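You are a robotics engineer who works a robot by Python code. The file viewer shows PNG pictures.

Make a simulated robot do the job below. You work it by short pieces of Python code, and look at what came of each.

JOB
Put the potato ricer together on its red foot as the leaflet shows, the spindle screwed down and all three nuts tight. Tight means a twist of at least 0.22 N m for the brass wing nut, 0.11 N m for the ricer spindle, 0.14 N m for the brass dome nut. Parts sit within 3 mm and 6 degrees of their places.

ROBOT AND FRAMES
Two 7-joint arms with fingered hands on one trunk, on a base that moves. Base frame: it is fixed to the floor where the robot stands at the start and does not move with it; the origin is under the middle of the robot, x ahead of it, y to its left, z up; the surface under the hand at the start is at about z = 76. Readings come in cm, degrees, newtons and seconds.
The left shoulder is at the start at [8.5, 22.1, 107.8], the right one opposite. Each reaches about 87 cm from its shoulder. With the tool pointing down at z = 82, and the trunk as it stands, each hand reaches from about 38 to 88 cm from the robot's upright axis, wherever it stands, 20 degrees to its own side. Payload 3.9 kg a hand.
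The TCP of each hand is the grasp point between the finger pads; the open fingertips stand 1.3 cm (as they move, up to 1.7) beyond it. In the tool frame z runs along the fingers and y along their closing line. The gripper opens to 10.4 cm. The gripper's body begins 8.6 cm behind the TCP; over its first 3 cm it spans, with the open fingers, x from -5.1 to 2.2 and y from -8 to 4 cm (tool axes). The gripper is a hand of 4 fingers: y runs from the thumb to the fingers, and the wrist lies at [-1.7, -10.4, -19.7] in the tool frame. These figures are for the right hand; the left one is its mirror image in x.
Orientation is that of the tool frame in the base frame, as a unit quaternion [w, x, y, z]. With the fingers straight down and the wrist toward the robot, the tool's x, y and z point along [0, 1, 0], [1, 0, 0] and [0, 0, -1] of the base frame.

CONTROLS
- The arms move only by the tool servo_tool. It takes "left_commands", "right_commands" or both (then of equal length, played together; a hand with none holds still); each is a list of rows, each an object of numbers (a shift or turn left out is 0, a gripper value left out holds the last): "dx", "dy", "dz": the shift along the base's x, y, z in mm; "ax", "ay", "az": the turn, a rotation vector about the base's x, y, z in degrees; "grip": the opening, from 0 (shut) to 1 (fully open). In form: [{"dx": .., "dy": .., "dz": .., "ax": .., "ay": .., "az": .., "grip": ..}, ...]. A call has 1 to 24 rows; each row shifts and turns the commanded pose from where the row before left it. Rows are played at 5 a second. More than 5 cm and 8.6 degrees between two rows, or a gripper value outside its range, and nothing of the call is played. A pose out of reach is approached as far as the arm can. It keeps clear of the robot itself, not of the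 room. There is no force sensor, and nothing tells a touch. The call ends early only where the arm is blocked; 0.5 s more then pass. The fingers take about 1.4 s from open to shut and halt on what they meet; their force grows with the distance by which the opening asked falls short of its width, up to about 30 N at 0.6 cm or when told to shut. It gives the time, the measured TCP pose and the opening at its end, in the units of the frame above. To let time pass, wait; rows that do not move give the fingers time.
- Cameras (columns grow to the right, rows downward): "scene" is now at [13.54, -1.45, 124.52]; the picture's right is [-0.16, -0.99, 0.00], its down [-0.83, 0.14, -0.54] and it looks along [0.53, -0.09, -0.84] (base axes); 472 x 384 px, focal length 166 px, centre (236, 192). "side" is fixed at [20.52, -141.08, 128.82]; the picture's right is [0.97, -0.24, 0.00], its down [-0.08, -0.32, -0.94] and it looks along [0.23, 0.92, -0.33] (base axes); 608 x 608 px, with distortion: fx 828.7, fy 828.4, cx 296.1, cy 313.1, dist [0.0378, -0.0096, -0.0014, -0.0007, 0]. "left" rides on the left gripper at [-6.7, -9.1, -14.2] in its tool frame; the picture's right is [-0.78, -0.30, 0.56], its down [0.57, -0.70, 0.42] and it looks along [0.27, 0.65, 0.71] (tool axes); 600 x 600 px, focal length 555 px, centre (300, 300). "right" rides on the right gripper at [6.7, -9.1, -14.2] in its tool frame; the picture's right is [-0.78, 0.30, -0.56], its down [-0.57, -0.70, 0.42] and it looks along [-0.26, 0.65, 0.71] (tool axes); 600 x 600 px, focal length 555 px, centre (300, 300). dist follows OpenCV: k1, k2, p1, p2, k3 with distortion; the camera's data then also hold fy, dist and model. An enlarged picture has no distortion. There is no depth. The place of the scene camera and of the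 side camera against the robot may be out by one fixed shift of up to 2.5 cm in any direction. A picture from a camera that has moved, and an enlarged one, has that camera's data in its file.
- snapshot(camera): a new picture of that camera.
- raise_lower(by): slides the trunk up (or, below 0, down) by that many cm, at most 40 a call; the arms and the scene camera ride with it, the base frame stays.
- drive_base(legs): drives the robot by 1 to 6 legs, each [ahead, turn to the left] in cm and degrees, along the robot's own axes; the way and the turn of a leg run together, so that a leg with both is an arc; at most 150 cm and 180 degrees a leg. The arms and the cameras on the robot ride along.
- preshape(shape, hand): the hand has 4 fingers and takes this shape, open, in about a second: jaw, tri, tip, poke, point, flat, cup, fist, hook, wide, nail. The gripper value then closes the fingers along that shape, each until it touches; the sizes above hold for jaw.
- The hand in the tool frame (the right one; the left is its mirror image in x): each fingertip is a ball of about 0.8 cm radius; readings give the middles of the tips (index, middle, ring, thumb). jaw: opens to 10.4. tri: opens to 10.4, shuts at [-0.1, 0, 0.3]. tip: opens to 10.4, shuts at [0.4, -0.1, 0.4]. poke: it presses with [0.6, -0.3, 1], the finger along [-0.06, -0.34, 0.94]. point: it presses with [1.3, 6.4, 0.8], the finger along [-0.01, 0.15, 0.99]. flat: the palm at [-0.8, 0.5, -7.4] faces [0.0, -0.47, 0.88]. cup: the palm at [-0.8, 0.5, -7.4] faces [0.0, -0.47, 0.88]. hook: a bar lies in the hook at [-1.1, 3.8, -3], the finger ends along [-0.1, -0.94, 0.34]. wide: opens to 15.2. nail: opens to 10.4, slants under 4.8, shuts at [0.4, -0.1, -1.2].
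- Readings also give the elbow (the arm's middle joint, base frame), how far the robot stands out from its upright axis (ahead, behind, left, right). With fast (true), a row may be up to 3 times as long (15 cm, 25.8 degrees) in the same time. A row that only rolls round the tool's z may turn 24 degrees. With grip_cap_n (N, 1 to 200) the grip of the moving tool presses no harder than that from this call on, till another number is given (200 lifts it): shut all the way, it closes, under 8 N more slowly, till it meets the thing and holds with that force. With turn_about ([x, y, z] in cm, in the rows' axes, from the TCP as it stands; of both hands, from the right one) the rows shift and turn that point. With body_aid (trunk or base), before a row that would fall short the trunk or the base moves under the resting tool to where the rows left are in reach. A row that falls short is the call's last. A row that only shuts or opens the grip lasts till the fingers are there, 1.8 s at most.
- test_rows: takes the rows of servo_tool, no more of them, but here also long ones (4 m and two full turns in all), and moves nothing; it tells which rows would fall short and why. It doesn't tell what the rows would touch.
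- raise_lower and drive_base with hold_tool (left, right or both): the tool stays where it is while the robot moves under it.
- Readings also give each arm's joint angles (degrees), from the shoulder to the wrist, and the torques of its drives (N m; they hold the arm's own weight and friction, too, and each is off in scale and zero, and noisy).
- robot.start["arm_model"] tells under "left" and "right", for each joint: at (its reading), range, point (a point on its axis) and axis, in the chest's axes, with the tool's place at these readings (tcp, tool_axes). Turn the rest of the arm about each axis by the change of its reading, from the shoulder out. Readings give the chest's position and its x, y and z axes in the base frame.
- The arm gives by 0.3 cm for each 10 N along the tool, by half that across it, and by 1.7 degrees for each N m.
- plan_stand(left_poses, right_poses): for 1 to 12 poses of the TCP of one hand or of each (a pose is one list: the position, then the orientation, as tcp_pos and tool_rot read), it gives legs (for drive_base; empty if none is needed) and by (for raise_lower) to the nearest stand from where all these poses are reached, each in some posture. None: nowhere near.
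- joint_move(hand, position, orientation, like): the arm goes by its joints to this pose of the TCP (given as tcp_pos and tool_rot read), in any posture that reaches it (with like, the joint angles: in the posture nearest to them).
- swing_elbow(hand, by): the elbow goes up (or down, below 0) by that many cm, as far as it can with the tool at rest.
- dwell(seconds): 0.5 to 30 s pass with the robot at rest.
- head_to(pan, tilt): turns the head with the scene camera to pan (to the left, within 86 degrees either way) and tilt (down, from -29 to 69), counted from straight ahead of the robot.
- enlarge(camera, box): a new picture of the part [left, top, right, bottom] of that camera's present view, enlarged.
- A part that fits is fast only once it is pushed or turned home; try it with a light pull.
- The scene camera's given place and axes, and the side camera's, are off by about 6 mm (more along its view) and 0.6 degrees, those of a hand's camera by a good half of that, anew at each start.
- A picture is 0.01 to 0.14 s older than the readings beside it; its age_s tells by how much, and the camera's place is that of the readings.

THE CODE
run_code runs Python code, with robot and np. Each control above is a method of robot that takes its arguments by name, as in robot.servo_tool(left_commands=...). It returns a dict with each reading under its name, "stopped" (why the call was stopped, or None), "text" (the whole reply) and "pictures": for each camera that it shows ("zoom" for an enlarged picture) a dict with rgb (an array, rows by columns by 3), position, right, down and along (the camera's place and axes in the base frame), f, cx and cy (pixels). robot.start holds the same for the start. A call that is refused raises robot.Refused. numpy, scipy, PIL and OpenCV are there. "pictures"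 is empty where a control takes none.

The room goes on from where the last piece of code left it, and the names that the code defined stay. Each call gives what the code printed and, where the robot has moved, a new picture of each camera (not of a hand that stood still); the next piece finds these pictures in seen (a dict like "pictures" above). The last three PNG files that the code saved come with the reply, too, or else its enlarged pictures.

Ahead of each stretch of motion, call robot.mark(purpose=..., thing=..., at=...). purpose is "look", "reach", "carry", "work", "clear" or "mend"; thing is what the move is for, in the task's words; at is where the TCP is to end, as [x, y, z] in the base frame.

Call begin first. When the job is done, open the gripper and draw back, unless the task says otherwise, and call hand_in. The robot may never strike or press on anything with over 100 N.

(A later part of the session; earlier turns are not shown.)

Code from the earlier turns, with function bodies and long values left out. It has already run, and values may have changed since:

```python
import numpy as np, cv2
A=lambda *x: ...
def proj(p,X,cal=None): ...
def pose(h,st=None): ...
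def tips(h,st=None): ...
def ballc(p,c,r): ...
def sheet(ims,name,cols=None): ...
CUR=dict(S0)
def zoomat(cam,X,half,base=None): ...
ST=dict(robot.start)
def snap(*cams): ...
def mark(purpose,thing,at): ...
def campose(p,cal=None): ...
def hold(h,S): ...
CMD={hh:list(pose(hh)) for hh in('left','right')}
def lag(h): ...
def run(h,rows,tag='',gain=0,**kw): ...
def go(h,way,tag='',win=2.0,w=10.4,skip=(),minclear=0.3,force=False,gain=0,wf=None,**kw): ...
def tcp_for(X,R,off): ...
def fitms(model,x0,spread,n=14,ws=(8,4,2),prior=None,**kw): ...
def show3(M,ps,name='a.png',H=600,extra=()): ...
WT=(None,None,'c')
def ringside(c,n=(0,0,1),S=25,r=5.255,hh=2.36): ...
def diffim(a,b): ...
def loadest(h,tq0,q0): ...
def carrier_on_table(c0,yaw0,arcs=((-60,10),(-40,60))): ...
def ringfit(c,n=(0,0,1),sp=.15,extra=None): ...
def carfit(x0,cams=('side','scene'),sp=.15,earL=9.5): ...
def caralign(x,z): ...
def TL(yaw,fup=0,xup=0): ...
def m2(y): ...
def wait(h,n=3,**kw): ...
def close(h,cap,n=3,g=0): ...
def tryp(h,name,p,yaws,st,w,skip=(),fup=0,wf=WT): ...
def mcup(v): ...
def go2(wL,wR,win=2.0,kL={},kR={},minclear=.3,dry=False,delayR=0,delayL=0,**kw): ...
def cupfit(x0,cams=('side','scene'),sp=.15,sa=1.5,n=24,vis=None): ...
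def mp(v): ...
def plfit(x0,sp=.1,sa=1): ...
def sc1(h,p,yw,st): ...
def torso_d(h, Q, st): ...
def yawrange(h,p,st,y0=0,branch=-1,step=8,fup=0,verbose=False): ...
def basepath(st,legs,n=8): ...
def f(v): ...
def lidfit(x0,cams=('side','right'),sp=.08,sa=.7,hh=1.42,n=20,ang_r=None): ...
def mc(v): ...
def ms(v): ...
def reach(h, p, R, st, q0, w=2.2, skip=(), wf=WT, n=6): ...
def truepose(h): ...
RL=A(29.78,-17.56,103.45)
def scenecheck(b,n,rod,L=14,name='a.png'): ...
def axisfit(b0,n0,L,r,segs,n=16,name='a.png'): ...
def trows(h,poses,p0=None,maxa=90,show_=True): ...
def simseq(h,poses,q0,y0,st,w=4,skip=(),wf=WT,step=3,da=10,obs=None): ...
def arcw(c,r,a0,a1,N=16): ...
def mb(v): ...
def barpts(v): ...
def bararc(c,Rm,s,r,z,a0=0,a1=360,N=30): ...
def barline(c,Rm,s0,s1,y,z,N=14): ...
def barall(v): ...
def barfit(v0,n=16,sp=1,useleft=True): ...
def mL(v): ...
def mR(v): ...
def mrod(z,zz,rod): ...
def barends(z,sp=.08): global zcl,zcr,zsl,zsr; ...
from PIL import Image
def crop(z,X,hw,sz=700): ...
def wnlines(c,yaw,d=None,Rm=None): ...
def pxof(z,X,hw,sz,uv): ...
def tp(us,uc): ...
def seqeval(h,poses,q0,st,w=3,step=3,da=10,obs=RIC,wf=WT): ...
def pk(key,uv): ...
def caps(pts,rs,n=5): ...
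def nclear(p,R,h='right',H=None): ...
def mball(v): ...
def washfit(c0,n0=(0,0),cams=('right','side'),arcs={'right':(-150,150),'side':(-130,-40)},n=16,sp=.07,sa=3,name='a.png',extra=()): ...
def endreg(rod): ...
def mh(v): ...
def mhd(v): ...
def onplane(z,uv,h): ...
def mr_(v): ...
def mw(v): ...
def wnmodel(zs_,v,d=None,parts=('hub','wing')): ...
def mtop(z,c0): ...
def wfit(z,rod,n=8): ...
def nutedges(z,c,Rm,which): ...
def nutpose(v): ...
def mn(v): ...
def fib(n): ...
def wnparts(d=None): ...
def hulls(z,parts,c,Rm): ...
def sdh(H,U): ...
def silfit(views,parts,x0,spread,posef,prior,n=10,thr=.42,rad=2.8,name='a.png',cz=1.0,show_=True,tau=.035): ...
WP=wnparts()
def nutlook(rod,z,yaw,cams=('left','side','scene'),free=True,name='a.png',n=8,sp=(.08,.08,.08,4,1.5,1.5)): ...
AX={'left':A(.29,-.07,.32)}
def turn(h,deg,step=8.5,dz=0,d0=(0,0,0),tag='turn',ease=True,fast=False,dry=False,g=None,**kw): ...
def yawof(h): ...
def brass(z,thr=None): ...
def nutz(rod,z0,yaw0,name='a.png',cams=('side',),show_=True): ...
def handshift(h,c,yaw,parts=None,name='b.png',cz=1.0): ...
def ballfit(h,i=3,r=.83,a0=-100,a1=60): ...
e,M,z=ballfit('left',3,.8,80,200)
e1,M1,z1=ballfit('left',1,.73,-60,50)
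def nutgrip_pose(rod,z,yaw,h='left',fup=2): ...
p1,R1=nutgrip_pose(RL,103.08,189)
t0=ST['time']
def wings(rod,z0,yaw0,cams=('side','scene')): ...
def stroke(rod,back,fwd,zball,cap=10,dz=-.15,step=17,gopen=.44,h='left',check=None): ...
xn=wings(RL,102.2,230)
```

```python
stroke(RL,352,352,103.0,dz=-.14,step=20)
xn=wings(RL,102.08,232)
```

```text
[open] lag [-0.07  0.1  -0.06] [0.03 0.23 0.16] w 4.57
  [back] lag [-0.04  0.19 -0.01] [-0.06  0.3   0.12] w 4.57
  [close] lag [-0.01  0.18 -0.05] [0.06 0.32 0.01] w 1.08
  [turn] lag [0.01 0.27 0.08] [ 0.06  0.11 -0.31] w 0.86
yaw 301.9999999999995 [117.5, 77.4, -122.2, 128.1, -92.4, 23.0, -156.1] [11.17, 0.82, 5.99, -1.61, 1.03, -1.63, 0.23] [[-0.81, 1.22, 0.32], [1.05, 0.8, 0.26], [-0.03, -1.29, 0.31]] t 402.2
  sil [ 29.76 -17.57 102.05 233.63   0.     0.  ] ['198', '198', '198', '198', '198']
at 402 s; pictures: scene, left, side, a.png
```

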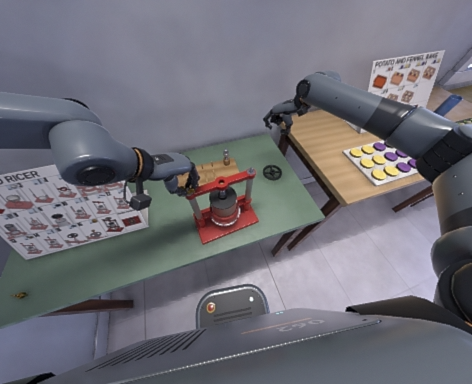

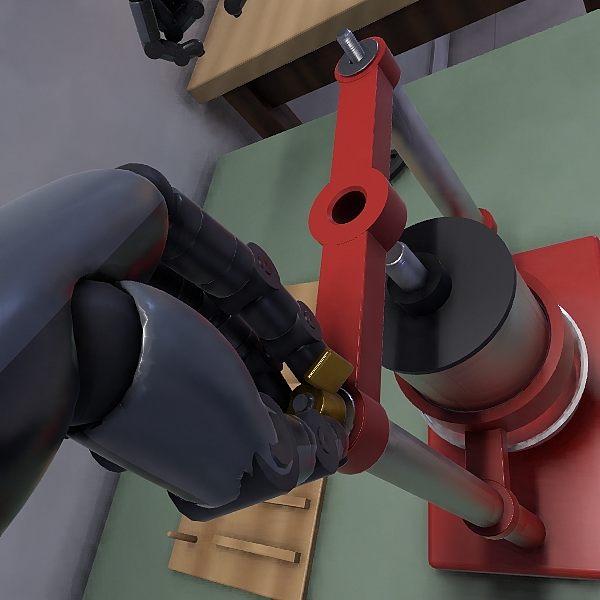

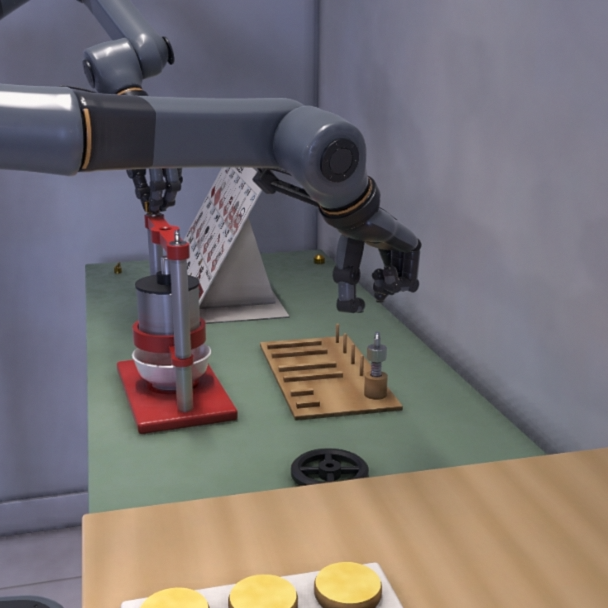

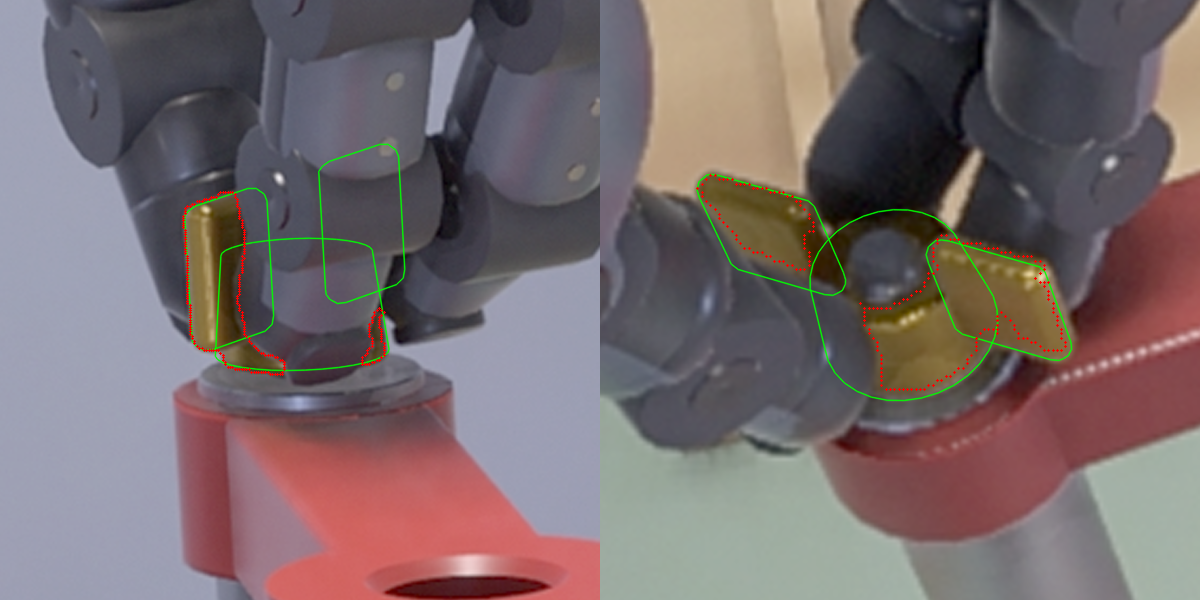

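```python
CMD['left'][0]=CMD['left'][0]+A(0,.14,0)
stroke(RL,352,352,102.95,dz=-.1,step=20)
xn=wings(RL,101.92,233)
```

```text
[open] lag [-0.01 -0.07 -0.05] [ 0.11  0.36 -0.07] w 4.51
  [back] lag [-0.02 -0.07 -0.04] [-0.03  0.18 -0.35] w 4.52
  [close] lag [ 0.03 -0.08 -0.01] [-0.03  0.18 -0.21] w 0.98
  [turn] lag [ 0.13  0.05 -0.04] [ 0.27 -0.19 -0.2 ] w 1.07
yaw 301.99999999999966 [119.5, 76.1, -124.0, 128.0, -93.1, 22.1, -154.4] [10.91, -0.01, 6.27, -1.02, 1.32, -1.9, 0.29] [[-0.81, 1.11, 0.3], [1.07, 0.84, 0.31], [0.1, -1.34, 0.2]] t 415.2
  sil [ 29.79 -17.57 101.81 230.81   0.     0.  ] ['348', '348', '348', '348', '348']
at 415 s; pictures: scene, side, a.png
```

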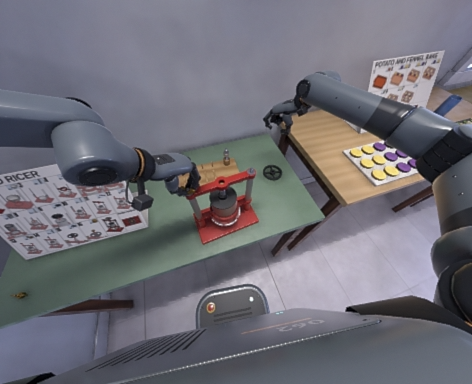

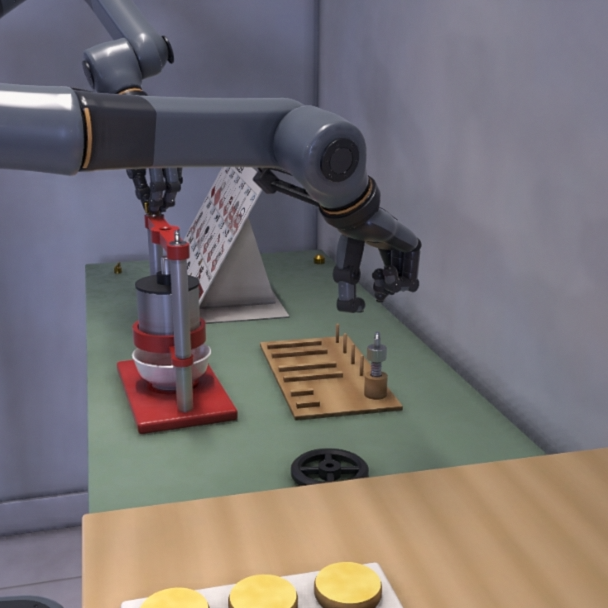

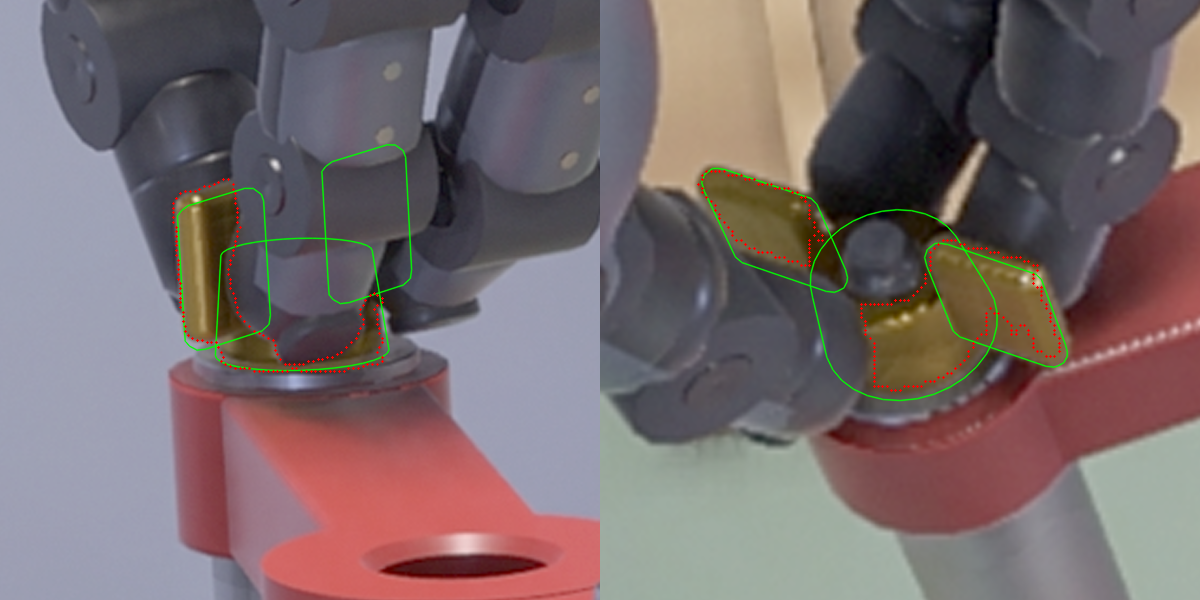

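```python
def nutlag(rod,z0,h='left',name='b.png'):
    snap('side',h,'scene'); hy=yawof(h)
    best_=None
    z=zoomat(h,A(rod[0],rod[1],z0+.5),3.0)
    x=silfit([(z,A(0,0,0))],WP,[rod[0],rod[1],z0,hy-90+25,0,0],A(.08,.08,.005,10,.01,.01),nutpose,[.3,.3,.005,40,.01,.01],name=name,n=10)
    print('hand yaw %.1f wings %.1f lag %.1f'%(hy%360,x[3]%360,(x[3]-(hy-90)+90)%180-90),((tips(h)-pose(h)[0])@pose(h)[1])[[0,1,3]].round(2).tolist(),ST[h+'_joint torques']); return x
stroke(RL,352,150,102.9,cap=20,dz=-.05,step=15)
x=nutlag(RL,101.85)
zs=zoomat('side',A(RL[0],RL[1],102.6),2); crop(zs,A(RL[0],RL[1],102.6),120,800).save('a.png')
```

```text
[open] lag [ 0.06 -0.04 -0.09] [ 0.09  0.   -0.06] w 4.65
  [back] lag [ 0.05 -0.35 -0.17] [ 0.02 -0.04  0.24] w 4.65
  [close] lag [ 0.05 -0.21 -0.16] [ 0.13 -0.02  0.01] w 1.1
  [turn] lag [-0.03 -0.23 -0.18] [0.15 0.08 0.15] w 0.79
yaw 144.00000000000003 [100.4, 39.9, -104.3, 85.1, -51.4, 100.5, 28.0] [16.82, 5.17, 5.32, -3.05, 0.43, 1.05, 0.29] [[-0.84, 1.09, 0.39], [1.18, 0.7, 0.32], [-0.1, -1.46, 0.27]] t 426.5
  sil [ 29.73 -17.27 101.85  80.85   0.    -0.  ] ['162', '162', '162', '162', '162']
hand yaw 144.0 wings 80.9 lag 26.9 [[-0.84, 1.09, 0.39], [1.18, 0.7, 0.32], [-0.1, -1.46, 0.27]] [16.82, 5.17, 5.32, -3.05, 0.43, 1.05, 0.29]
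at 427 s; pictures: scene, left, side, b.png, a.png
```

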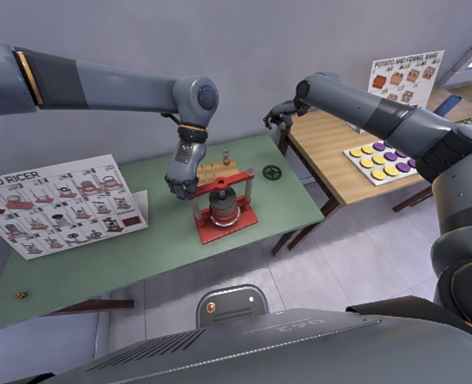

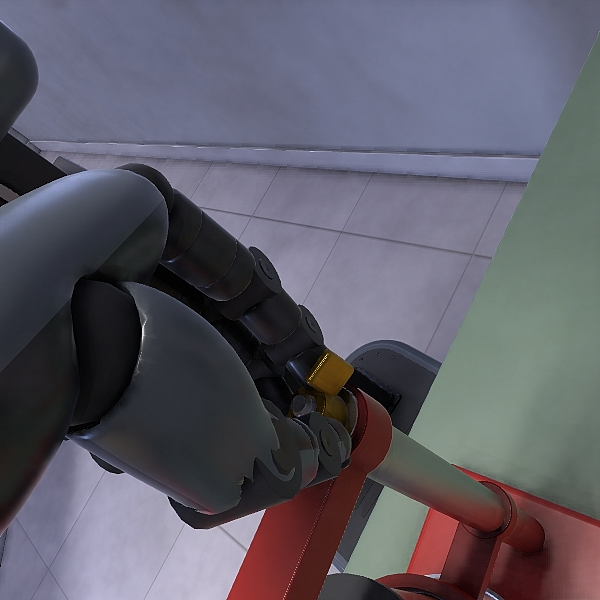

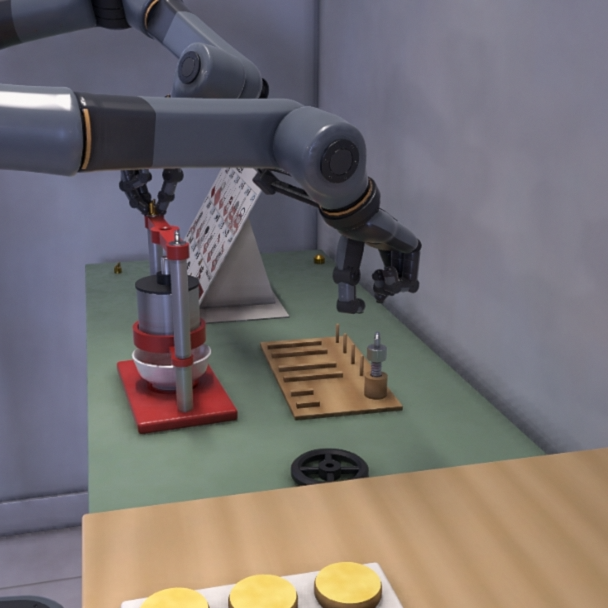

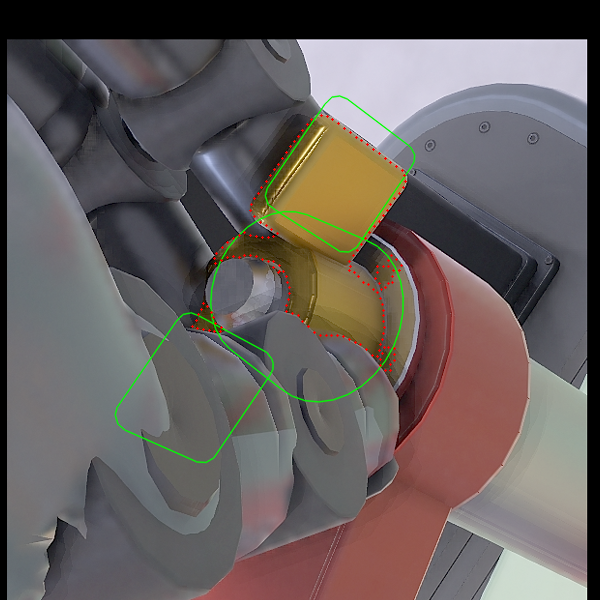

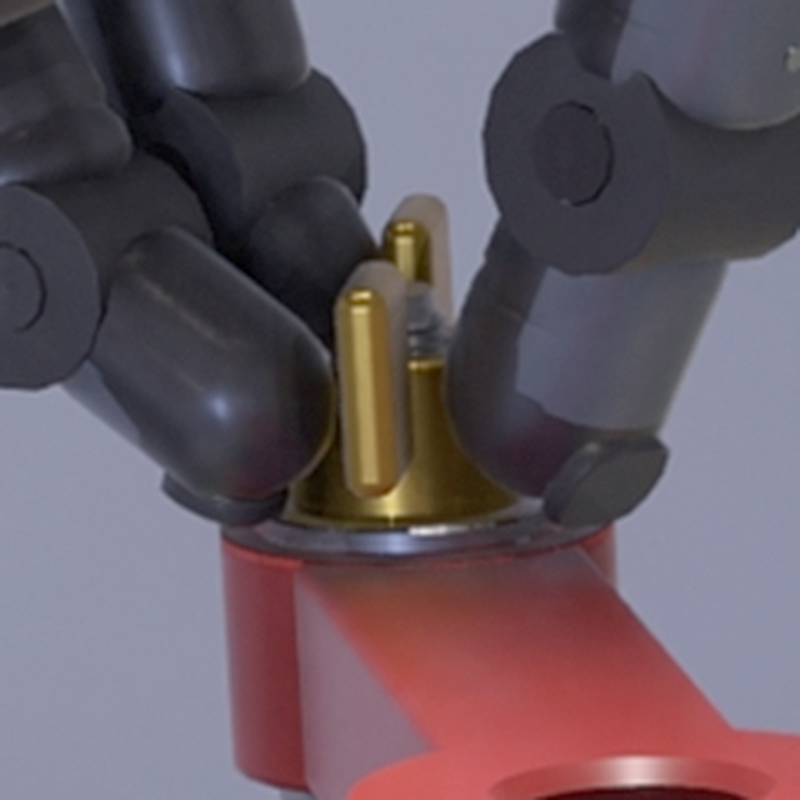

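```python
import inspect
print(ST['left_joint angles'],ST['left_joint torques'],ST['left_width'],yawof('left')%360, CMD['left'][0])
x=nutlag(RL,101.83)
z=zoomat('side',A(RL[0],RL[1],102.5),3.5)
ims=[crop(z,(RL[0],RL[1],102.5),z['rgb'].shape[1]*.3)]
z=zoomat('left',A(RL[0],RL[1],102.5),3.5)
ims.append(Image.fromarray(z['rgb']).resize((700,700)))
sheet(ims,'a.png')
```

```text
(purpose, thing, at)
[100.4, 39.9, -104.3, 85.1, -51.4, 100.5, 28.0] [16.82, 5.17, 5.32, -3.05, 0.43, 1.05, 0.29] 0.79 144.00000000000003 [ 29.813 -17.399 103.203]
  sil [ 29.68 -17.36 101.83  80.44   0.    -0.  ] ['183', '183', '183', '183', '183']
hand yaw 144.0 wings 80.4 lag 26.4 [[-0.84, 1.09, 0.39], [1.18, 0.7, 0.32], [-0.1, -1.46, 0.27]] [16.82, 5.17, 5.32, -3.05, 0.43, 1.05, 0.29]
at 427 s; pictures: b.png, a.png
```

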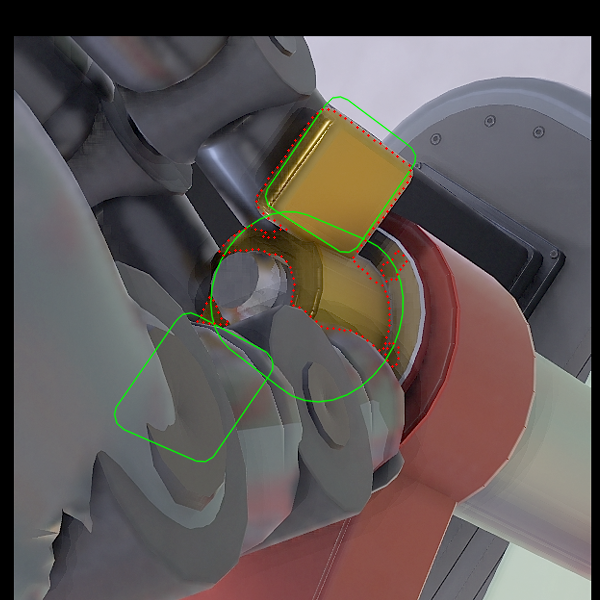

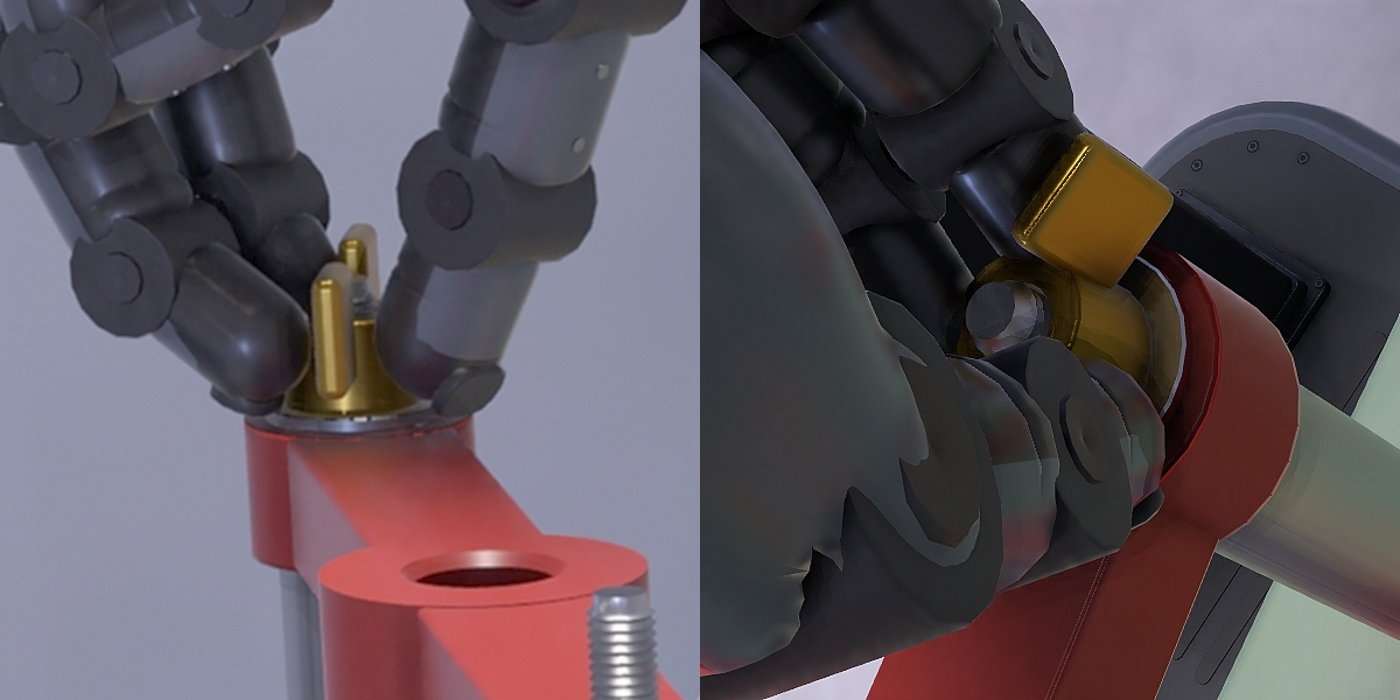

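```python
mark('work','brass wing nut',CMD['left'][0])
turn('left',-50,step=8.5,dz=0.0,grip_cap_n=25)
x=nutlag(RL,101.81)
z=zoomat('side',A(RL[0],RL[1],102.5),3.5)
ims=[crop(z,(RL[0],RL[1],102.5),z['rgb'].shape[1]*.3)]
z=zoomat('left',A(RL[0],RL[1],102.5),3.5)
ims.append(Image.fromarray(z['rgb']).resize((700,700)))
sheet(ims,'a.png')
```

```text
[turn] lag [-0.12 -0.15 -0.15] [0.06 0.04 0.13] w 0.49
  sil [ 30.   -17.52 101.81  33.94  -0.    -0.  ] ['142', '142', '142', '142', '142']
hand yaw 94.0 wings 33.9 lag 29.9 [[-0.84, 1.09, 0.39], [1.09, 0.57, 0.38], [-0.12, -1.18, 0.25]] [16.6, 5.76, 5.92, -4.68, -0.57, 0.02, 0.25]
at 428 s; pictures: scene, left, side, b.png, a.png
```

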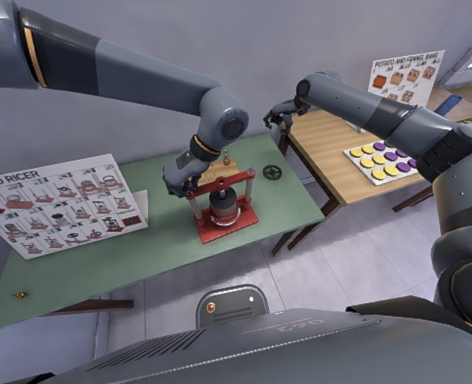

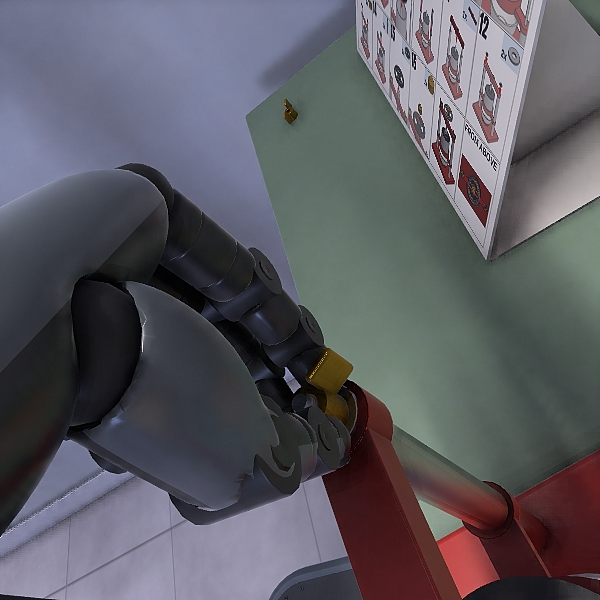

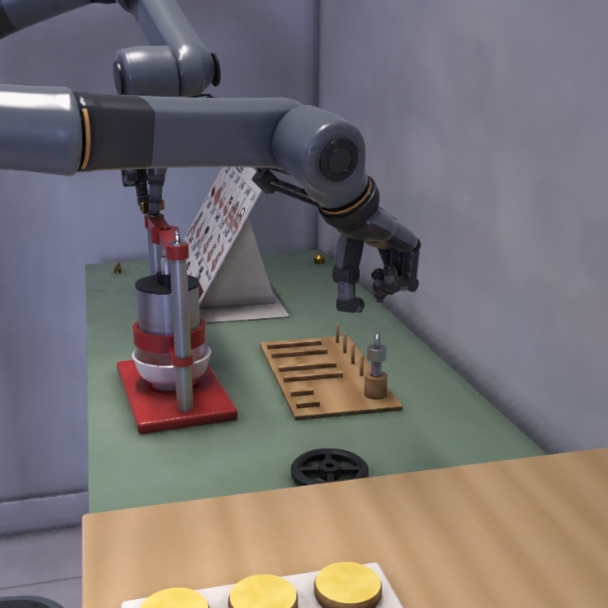

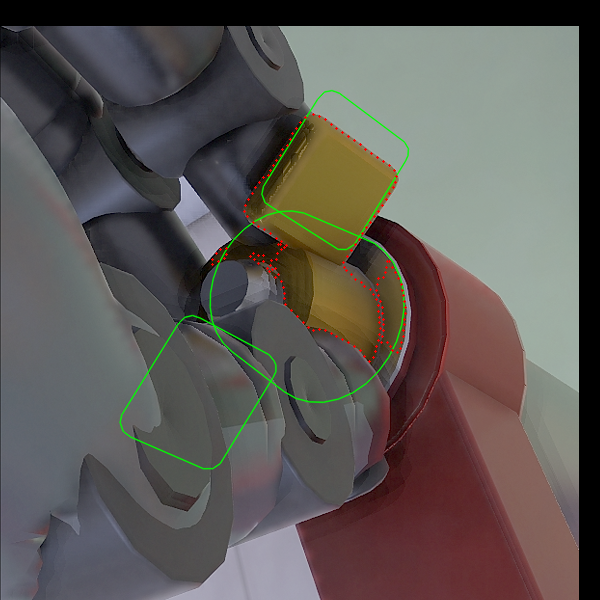

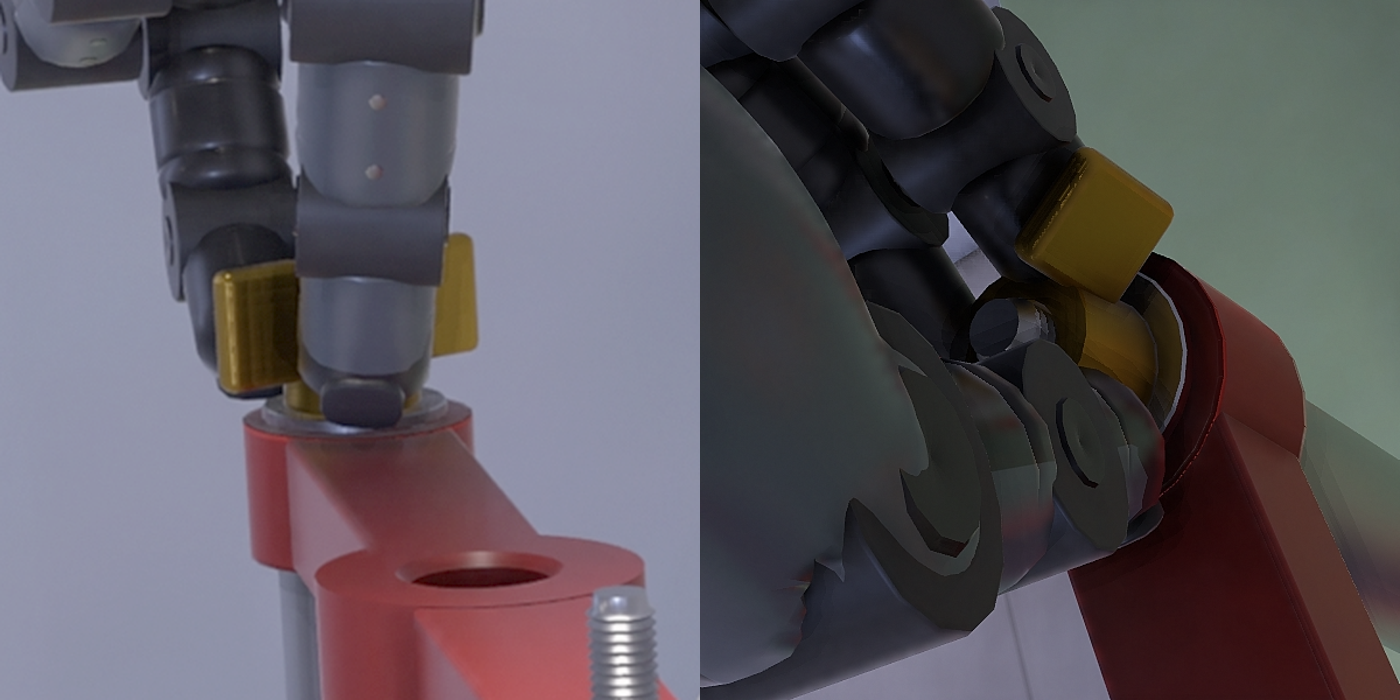

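```python
def nutview(rod,z0=101.81,h='left'):
    x=nutlag(rod,z0,h)
    z=zoomat('side',A(rod[0],rod[1],102.5),3.5)
    ims=[crop(z,(rod[0],rod[1],102.5),z['rgb'].shape[1]*.3)]
    z=zoomat(h,A(rod[0],rod[1],102.5),3.5)
    ims.append(Image.fromarray(z['rgb']).resize((700,700)))
    sheet(ims,'a.png'); return x
turn('left',-60,step=8.5,dz=0.0)
x=nutview(RL)
```

```text
[turn] lag [-0.35  0.3  -0.09] [ 0.07 -0.02  0.31] w 0.36
  sil [ 29.84 -17.39 101.81 -16.02  -0.     0.  ] ['76', '76', '76', '76', '76']
hand yaw 34.0 wings 344.0 lag 40.0 [[-0.85, 1.28, 0.47], [1.15, -0.04, 0.02], [-0.32, -1.38, 0.23]] [14.59, 4.71, 6.5, -5.21, -1.62, -1.07, 0.11]
at 430 s; pictures: scene, left, side, b.png, a.png
```

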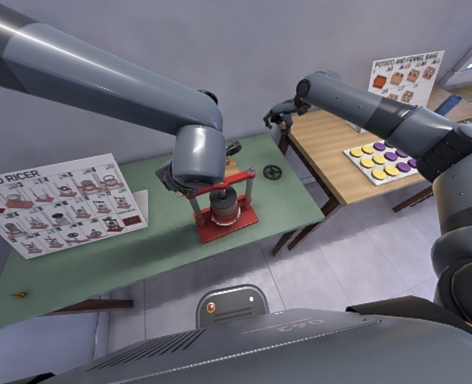

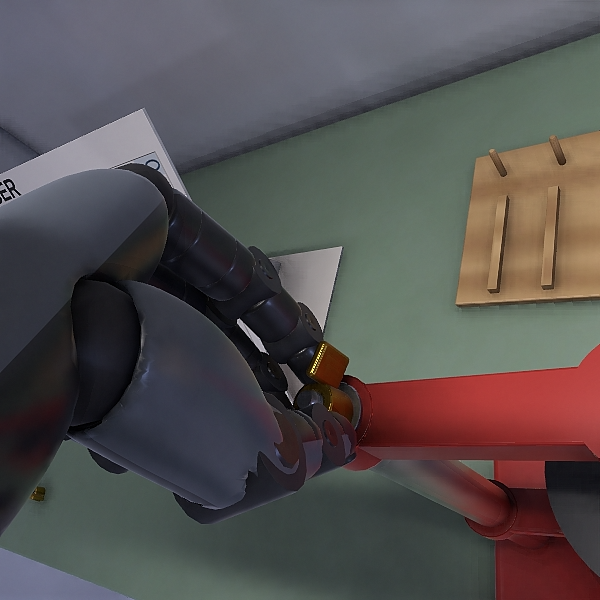

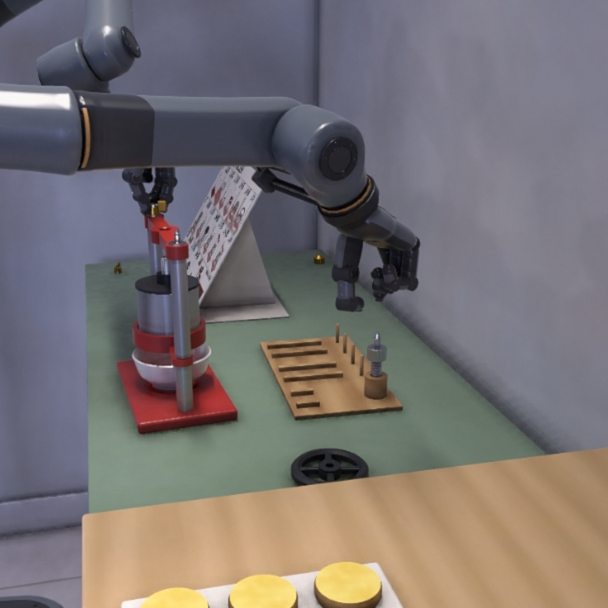

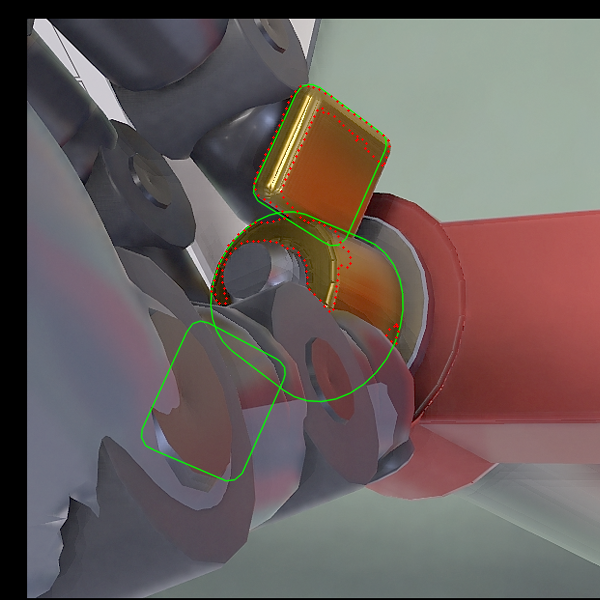

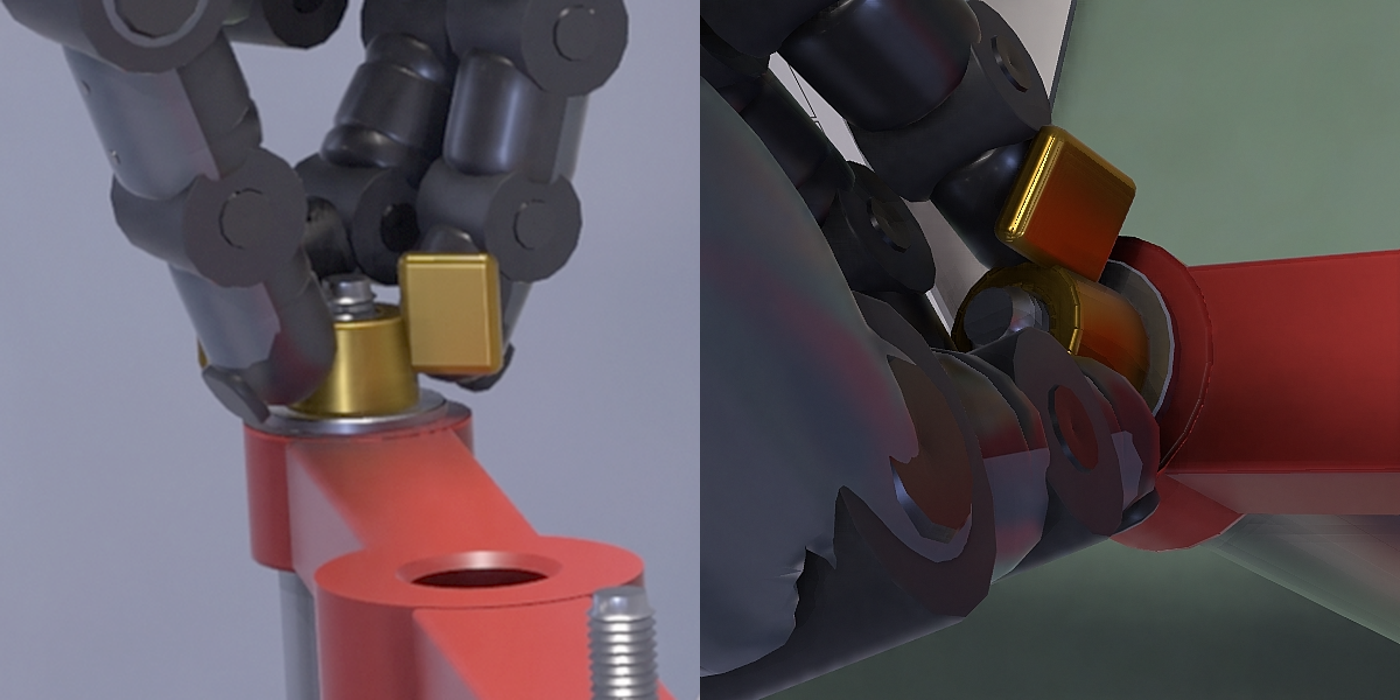

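```python
z0=zoomat('side',A(RL[0],RL[1],102.5),3.5); s0=CUR['scene']; zs0=zoomat('scene',A(RL[0],RL[1],102.5),5)
turn('left',-15,step=5,dz=0.0)
x=nutview(RL)
print(np.mean([lag('left')[1]],0))
```

```text
[turn] lag [-0.18  0.51 -0.18] [0.14 0.05 0.63] w 0.33
  sil [ 29.74 -17.51 101.81 -25.49  -0.     0.  ] ['72', '72', '72', '72', '72']
hand yaw 19.0 wings 334.5 lag 45.5 [[-0.85, 1.28, 0.47], [1.13, -0.06, 0.06], [-0.09, -1.16, 0.19]] [14.67, 3.71, 7.05, -5.37, -2.07, -1.36, 0.08]
[0.139 0.049 0.633]
at 431 s; pictures: scene, left, side, b.png, a.png
```

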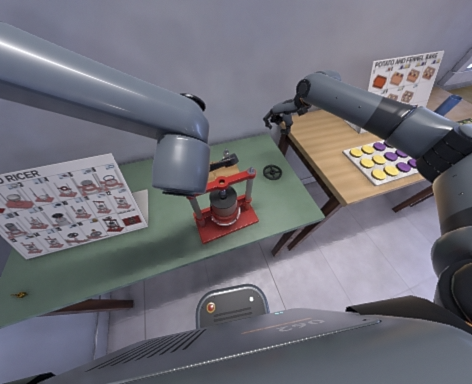

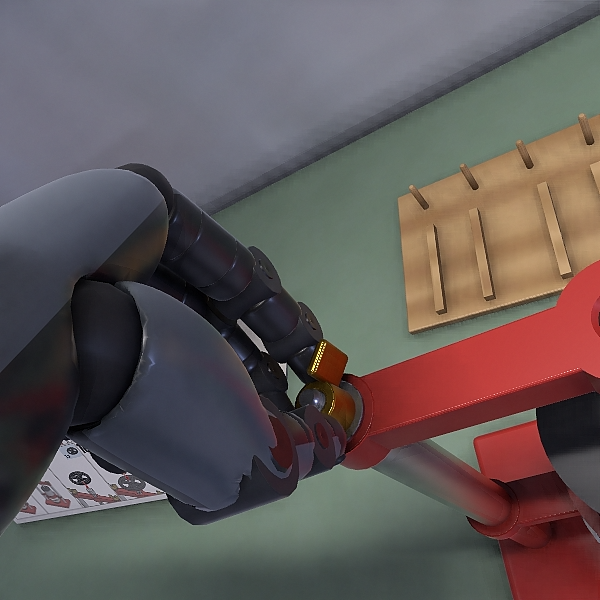

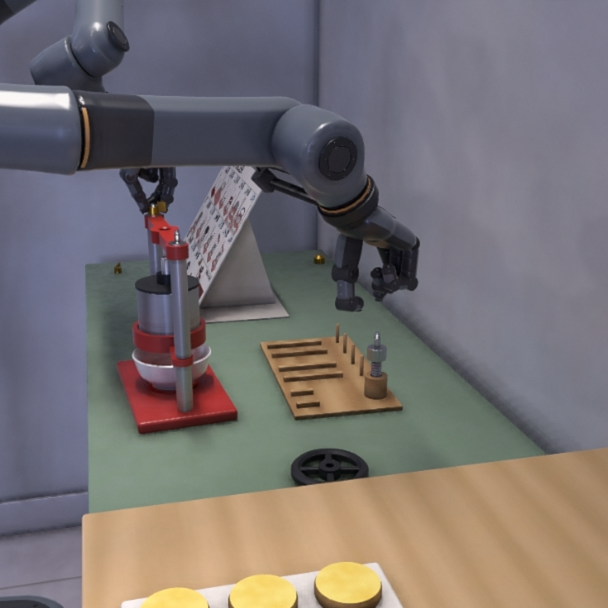

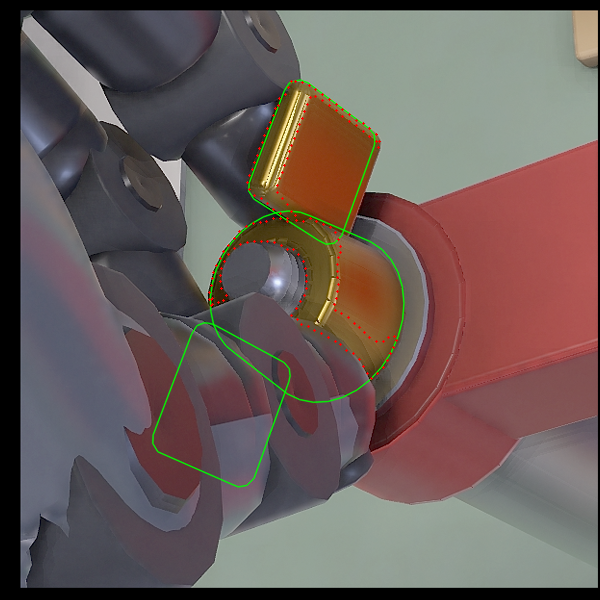

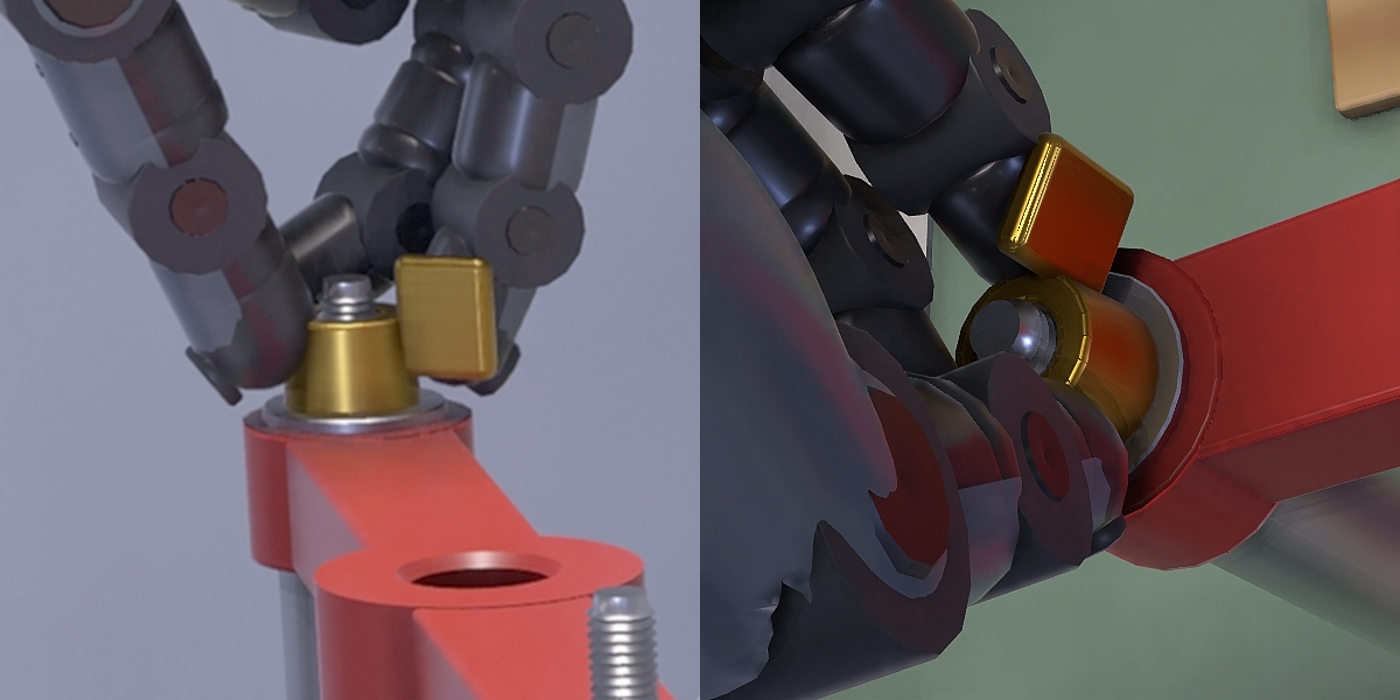

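```python
turn('left',-12,step=4,dz=0.0)
x=nutview(RL)
p,R=pose('left'); print('lag tool',(lag('left')[0]@R).round(2))
```

```text
[turn] lag [-0.1   0.4  -0.22] [0.59 0.17 0.55] w 0.27
  sil [ 29.91 -17.59 101.81 -45.17  -0.     0.  ] ['72', '72', '72', '72', '72']
hand yaw 7.0 wings 314.8 lag 37.8 [[-0.76, 1.22, 0.33], [1.07, -0.05, 0.11], [0.23, -1.08, 0.19]] [13.32, 2.25, 7.26, -4.02, -1.02, -1.52, 0.18]
lag tool [ 0.41 -0.05  0.23]
at 432 s; pictures: scene, left, side, b.png, a.png
```

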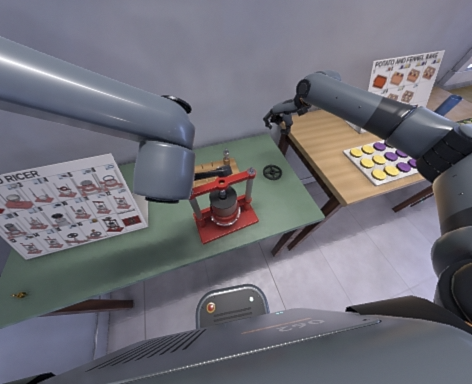

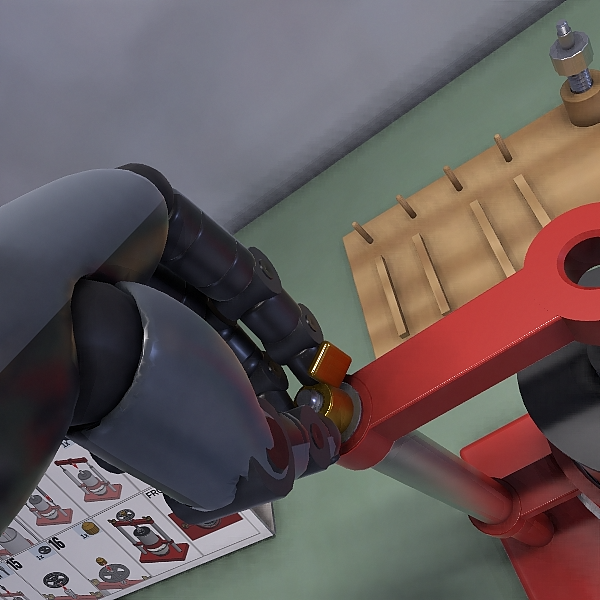

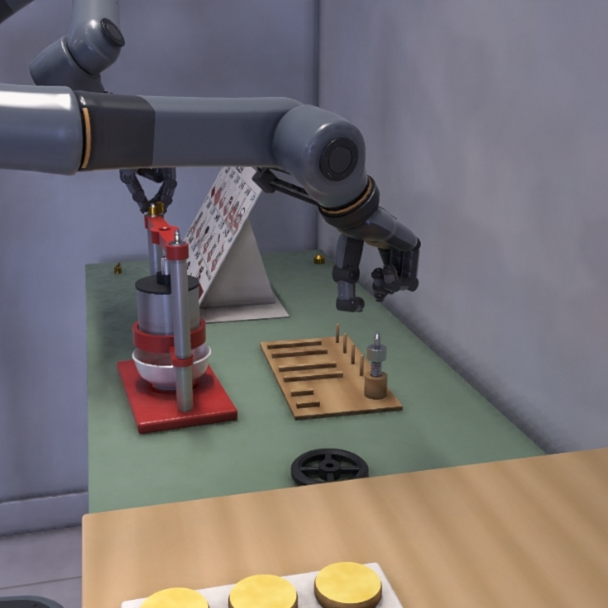

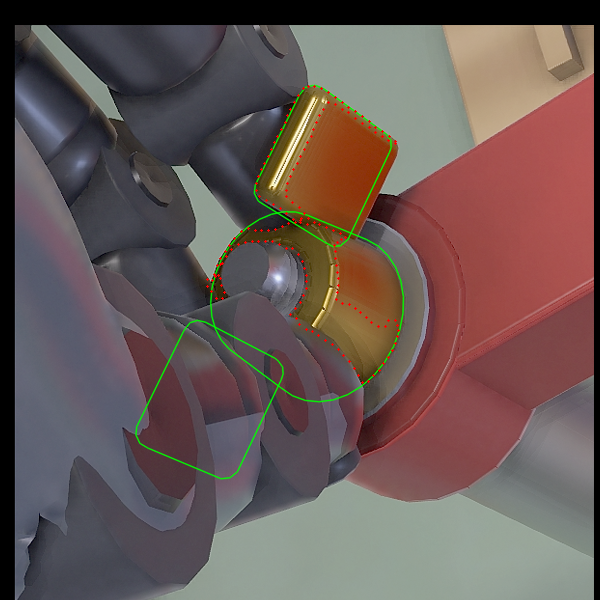

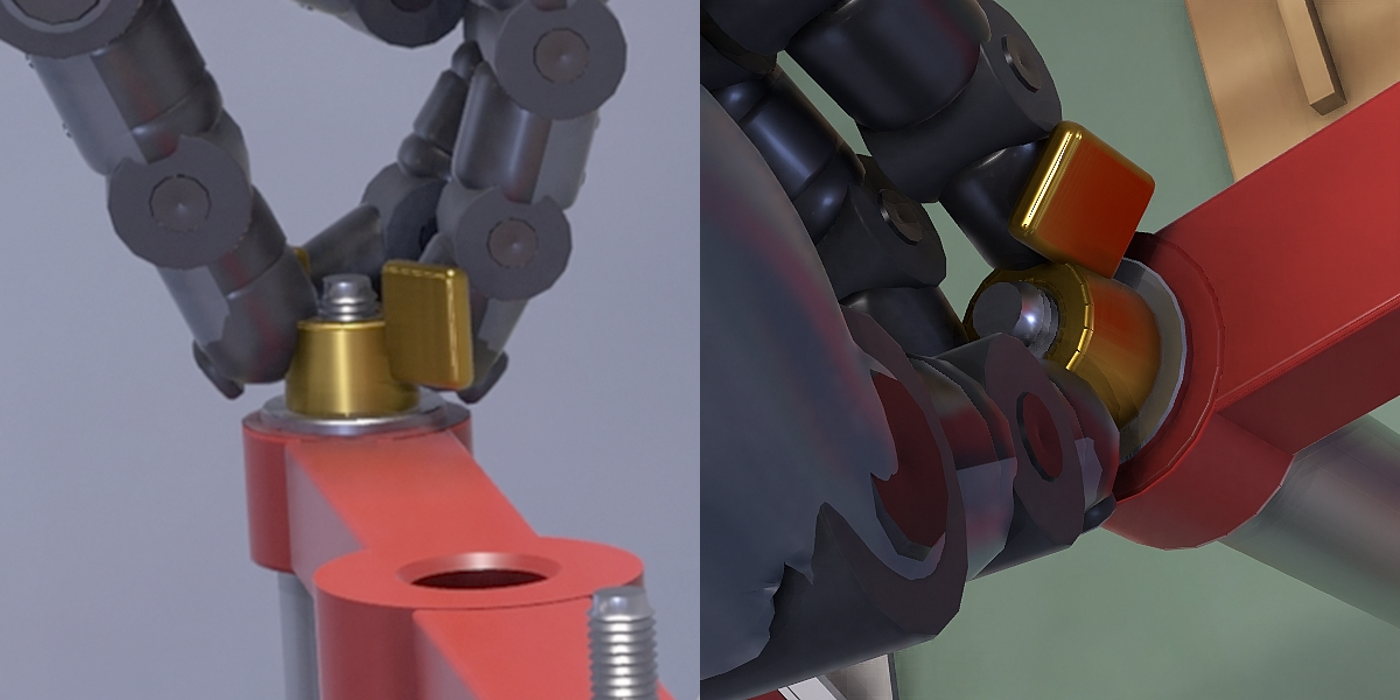

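```python
z1=zoomat('side',A(RL[0],RL[1],102.5),3.5)
print(z0['rgb'].shape,z0['f'],z0['cx'],z0['cy'],z1['cx'],z1['cy'])
X=(RL[0],RL[1],102.4)
sc=z1['f']/((A(*X)-campose(z1)[0])@campose(z1)[1][:,2]); print('px/cm',sc)
sheet([crop(z0,X,sc*1.5,900),crop(z1,X,sc*1.5,900)],'a.png')
zl=zoomat('left',A(RL[0],RL[1],102.2),1.5); Image.fromarray((255*(zl['rgb']/255.)**.6).astype('uint8')).save('b.png')
```

```text
(608, 608, 3) 4998.9 1161.9 927.1 1161.9 927.1
px/cm 39.824775135138495
at 432 s; pictures: a.png, b.png
```

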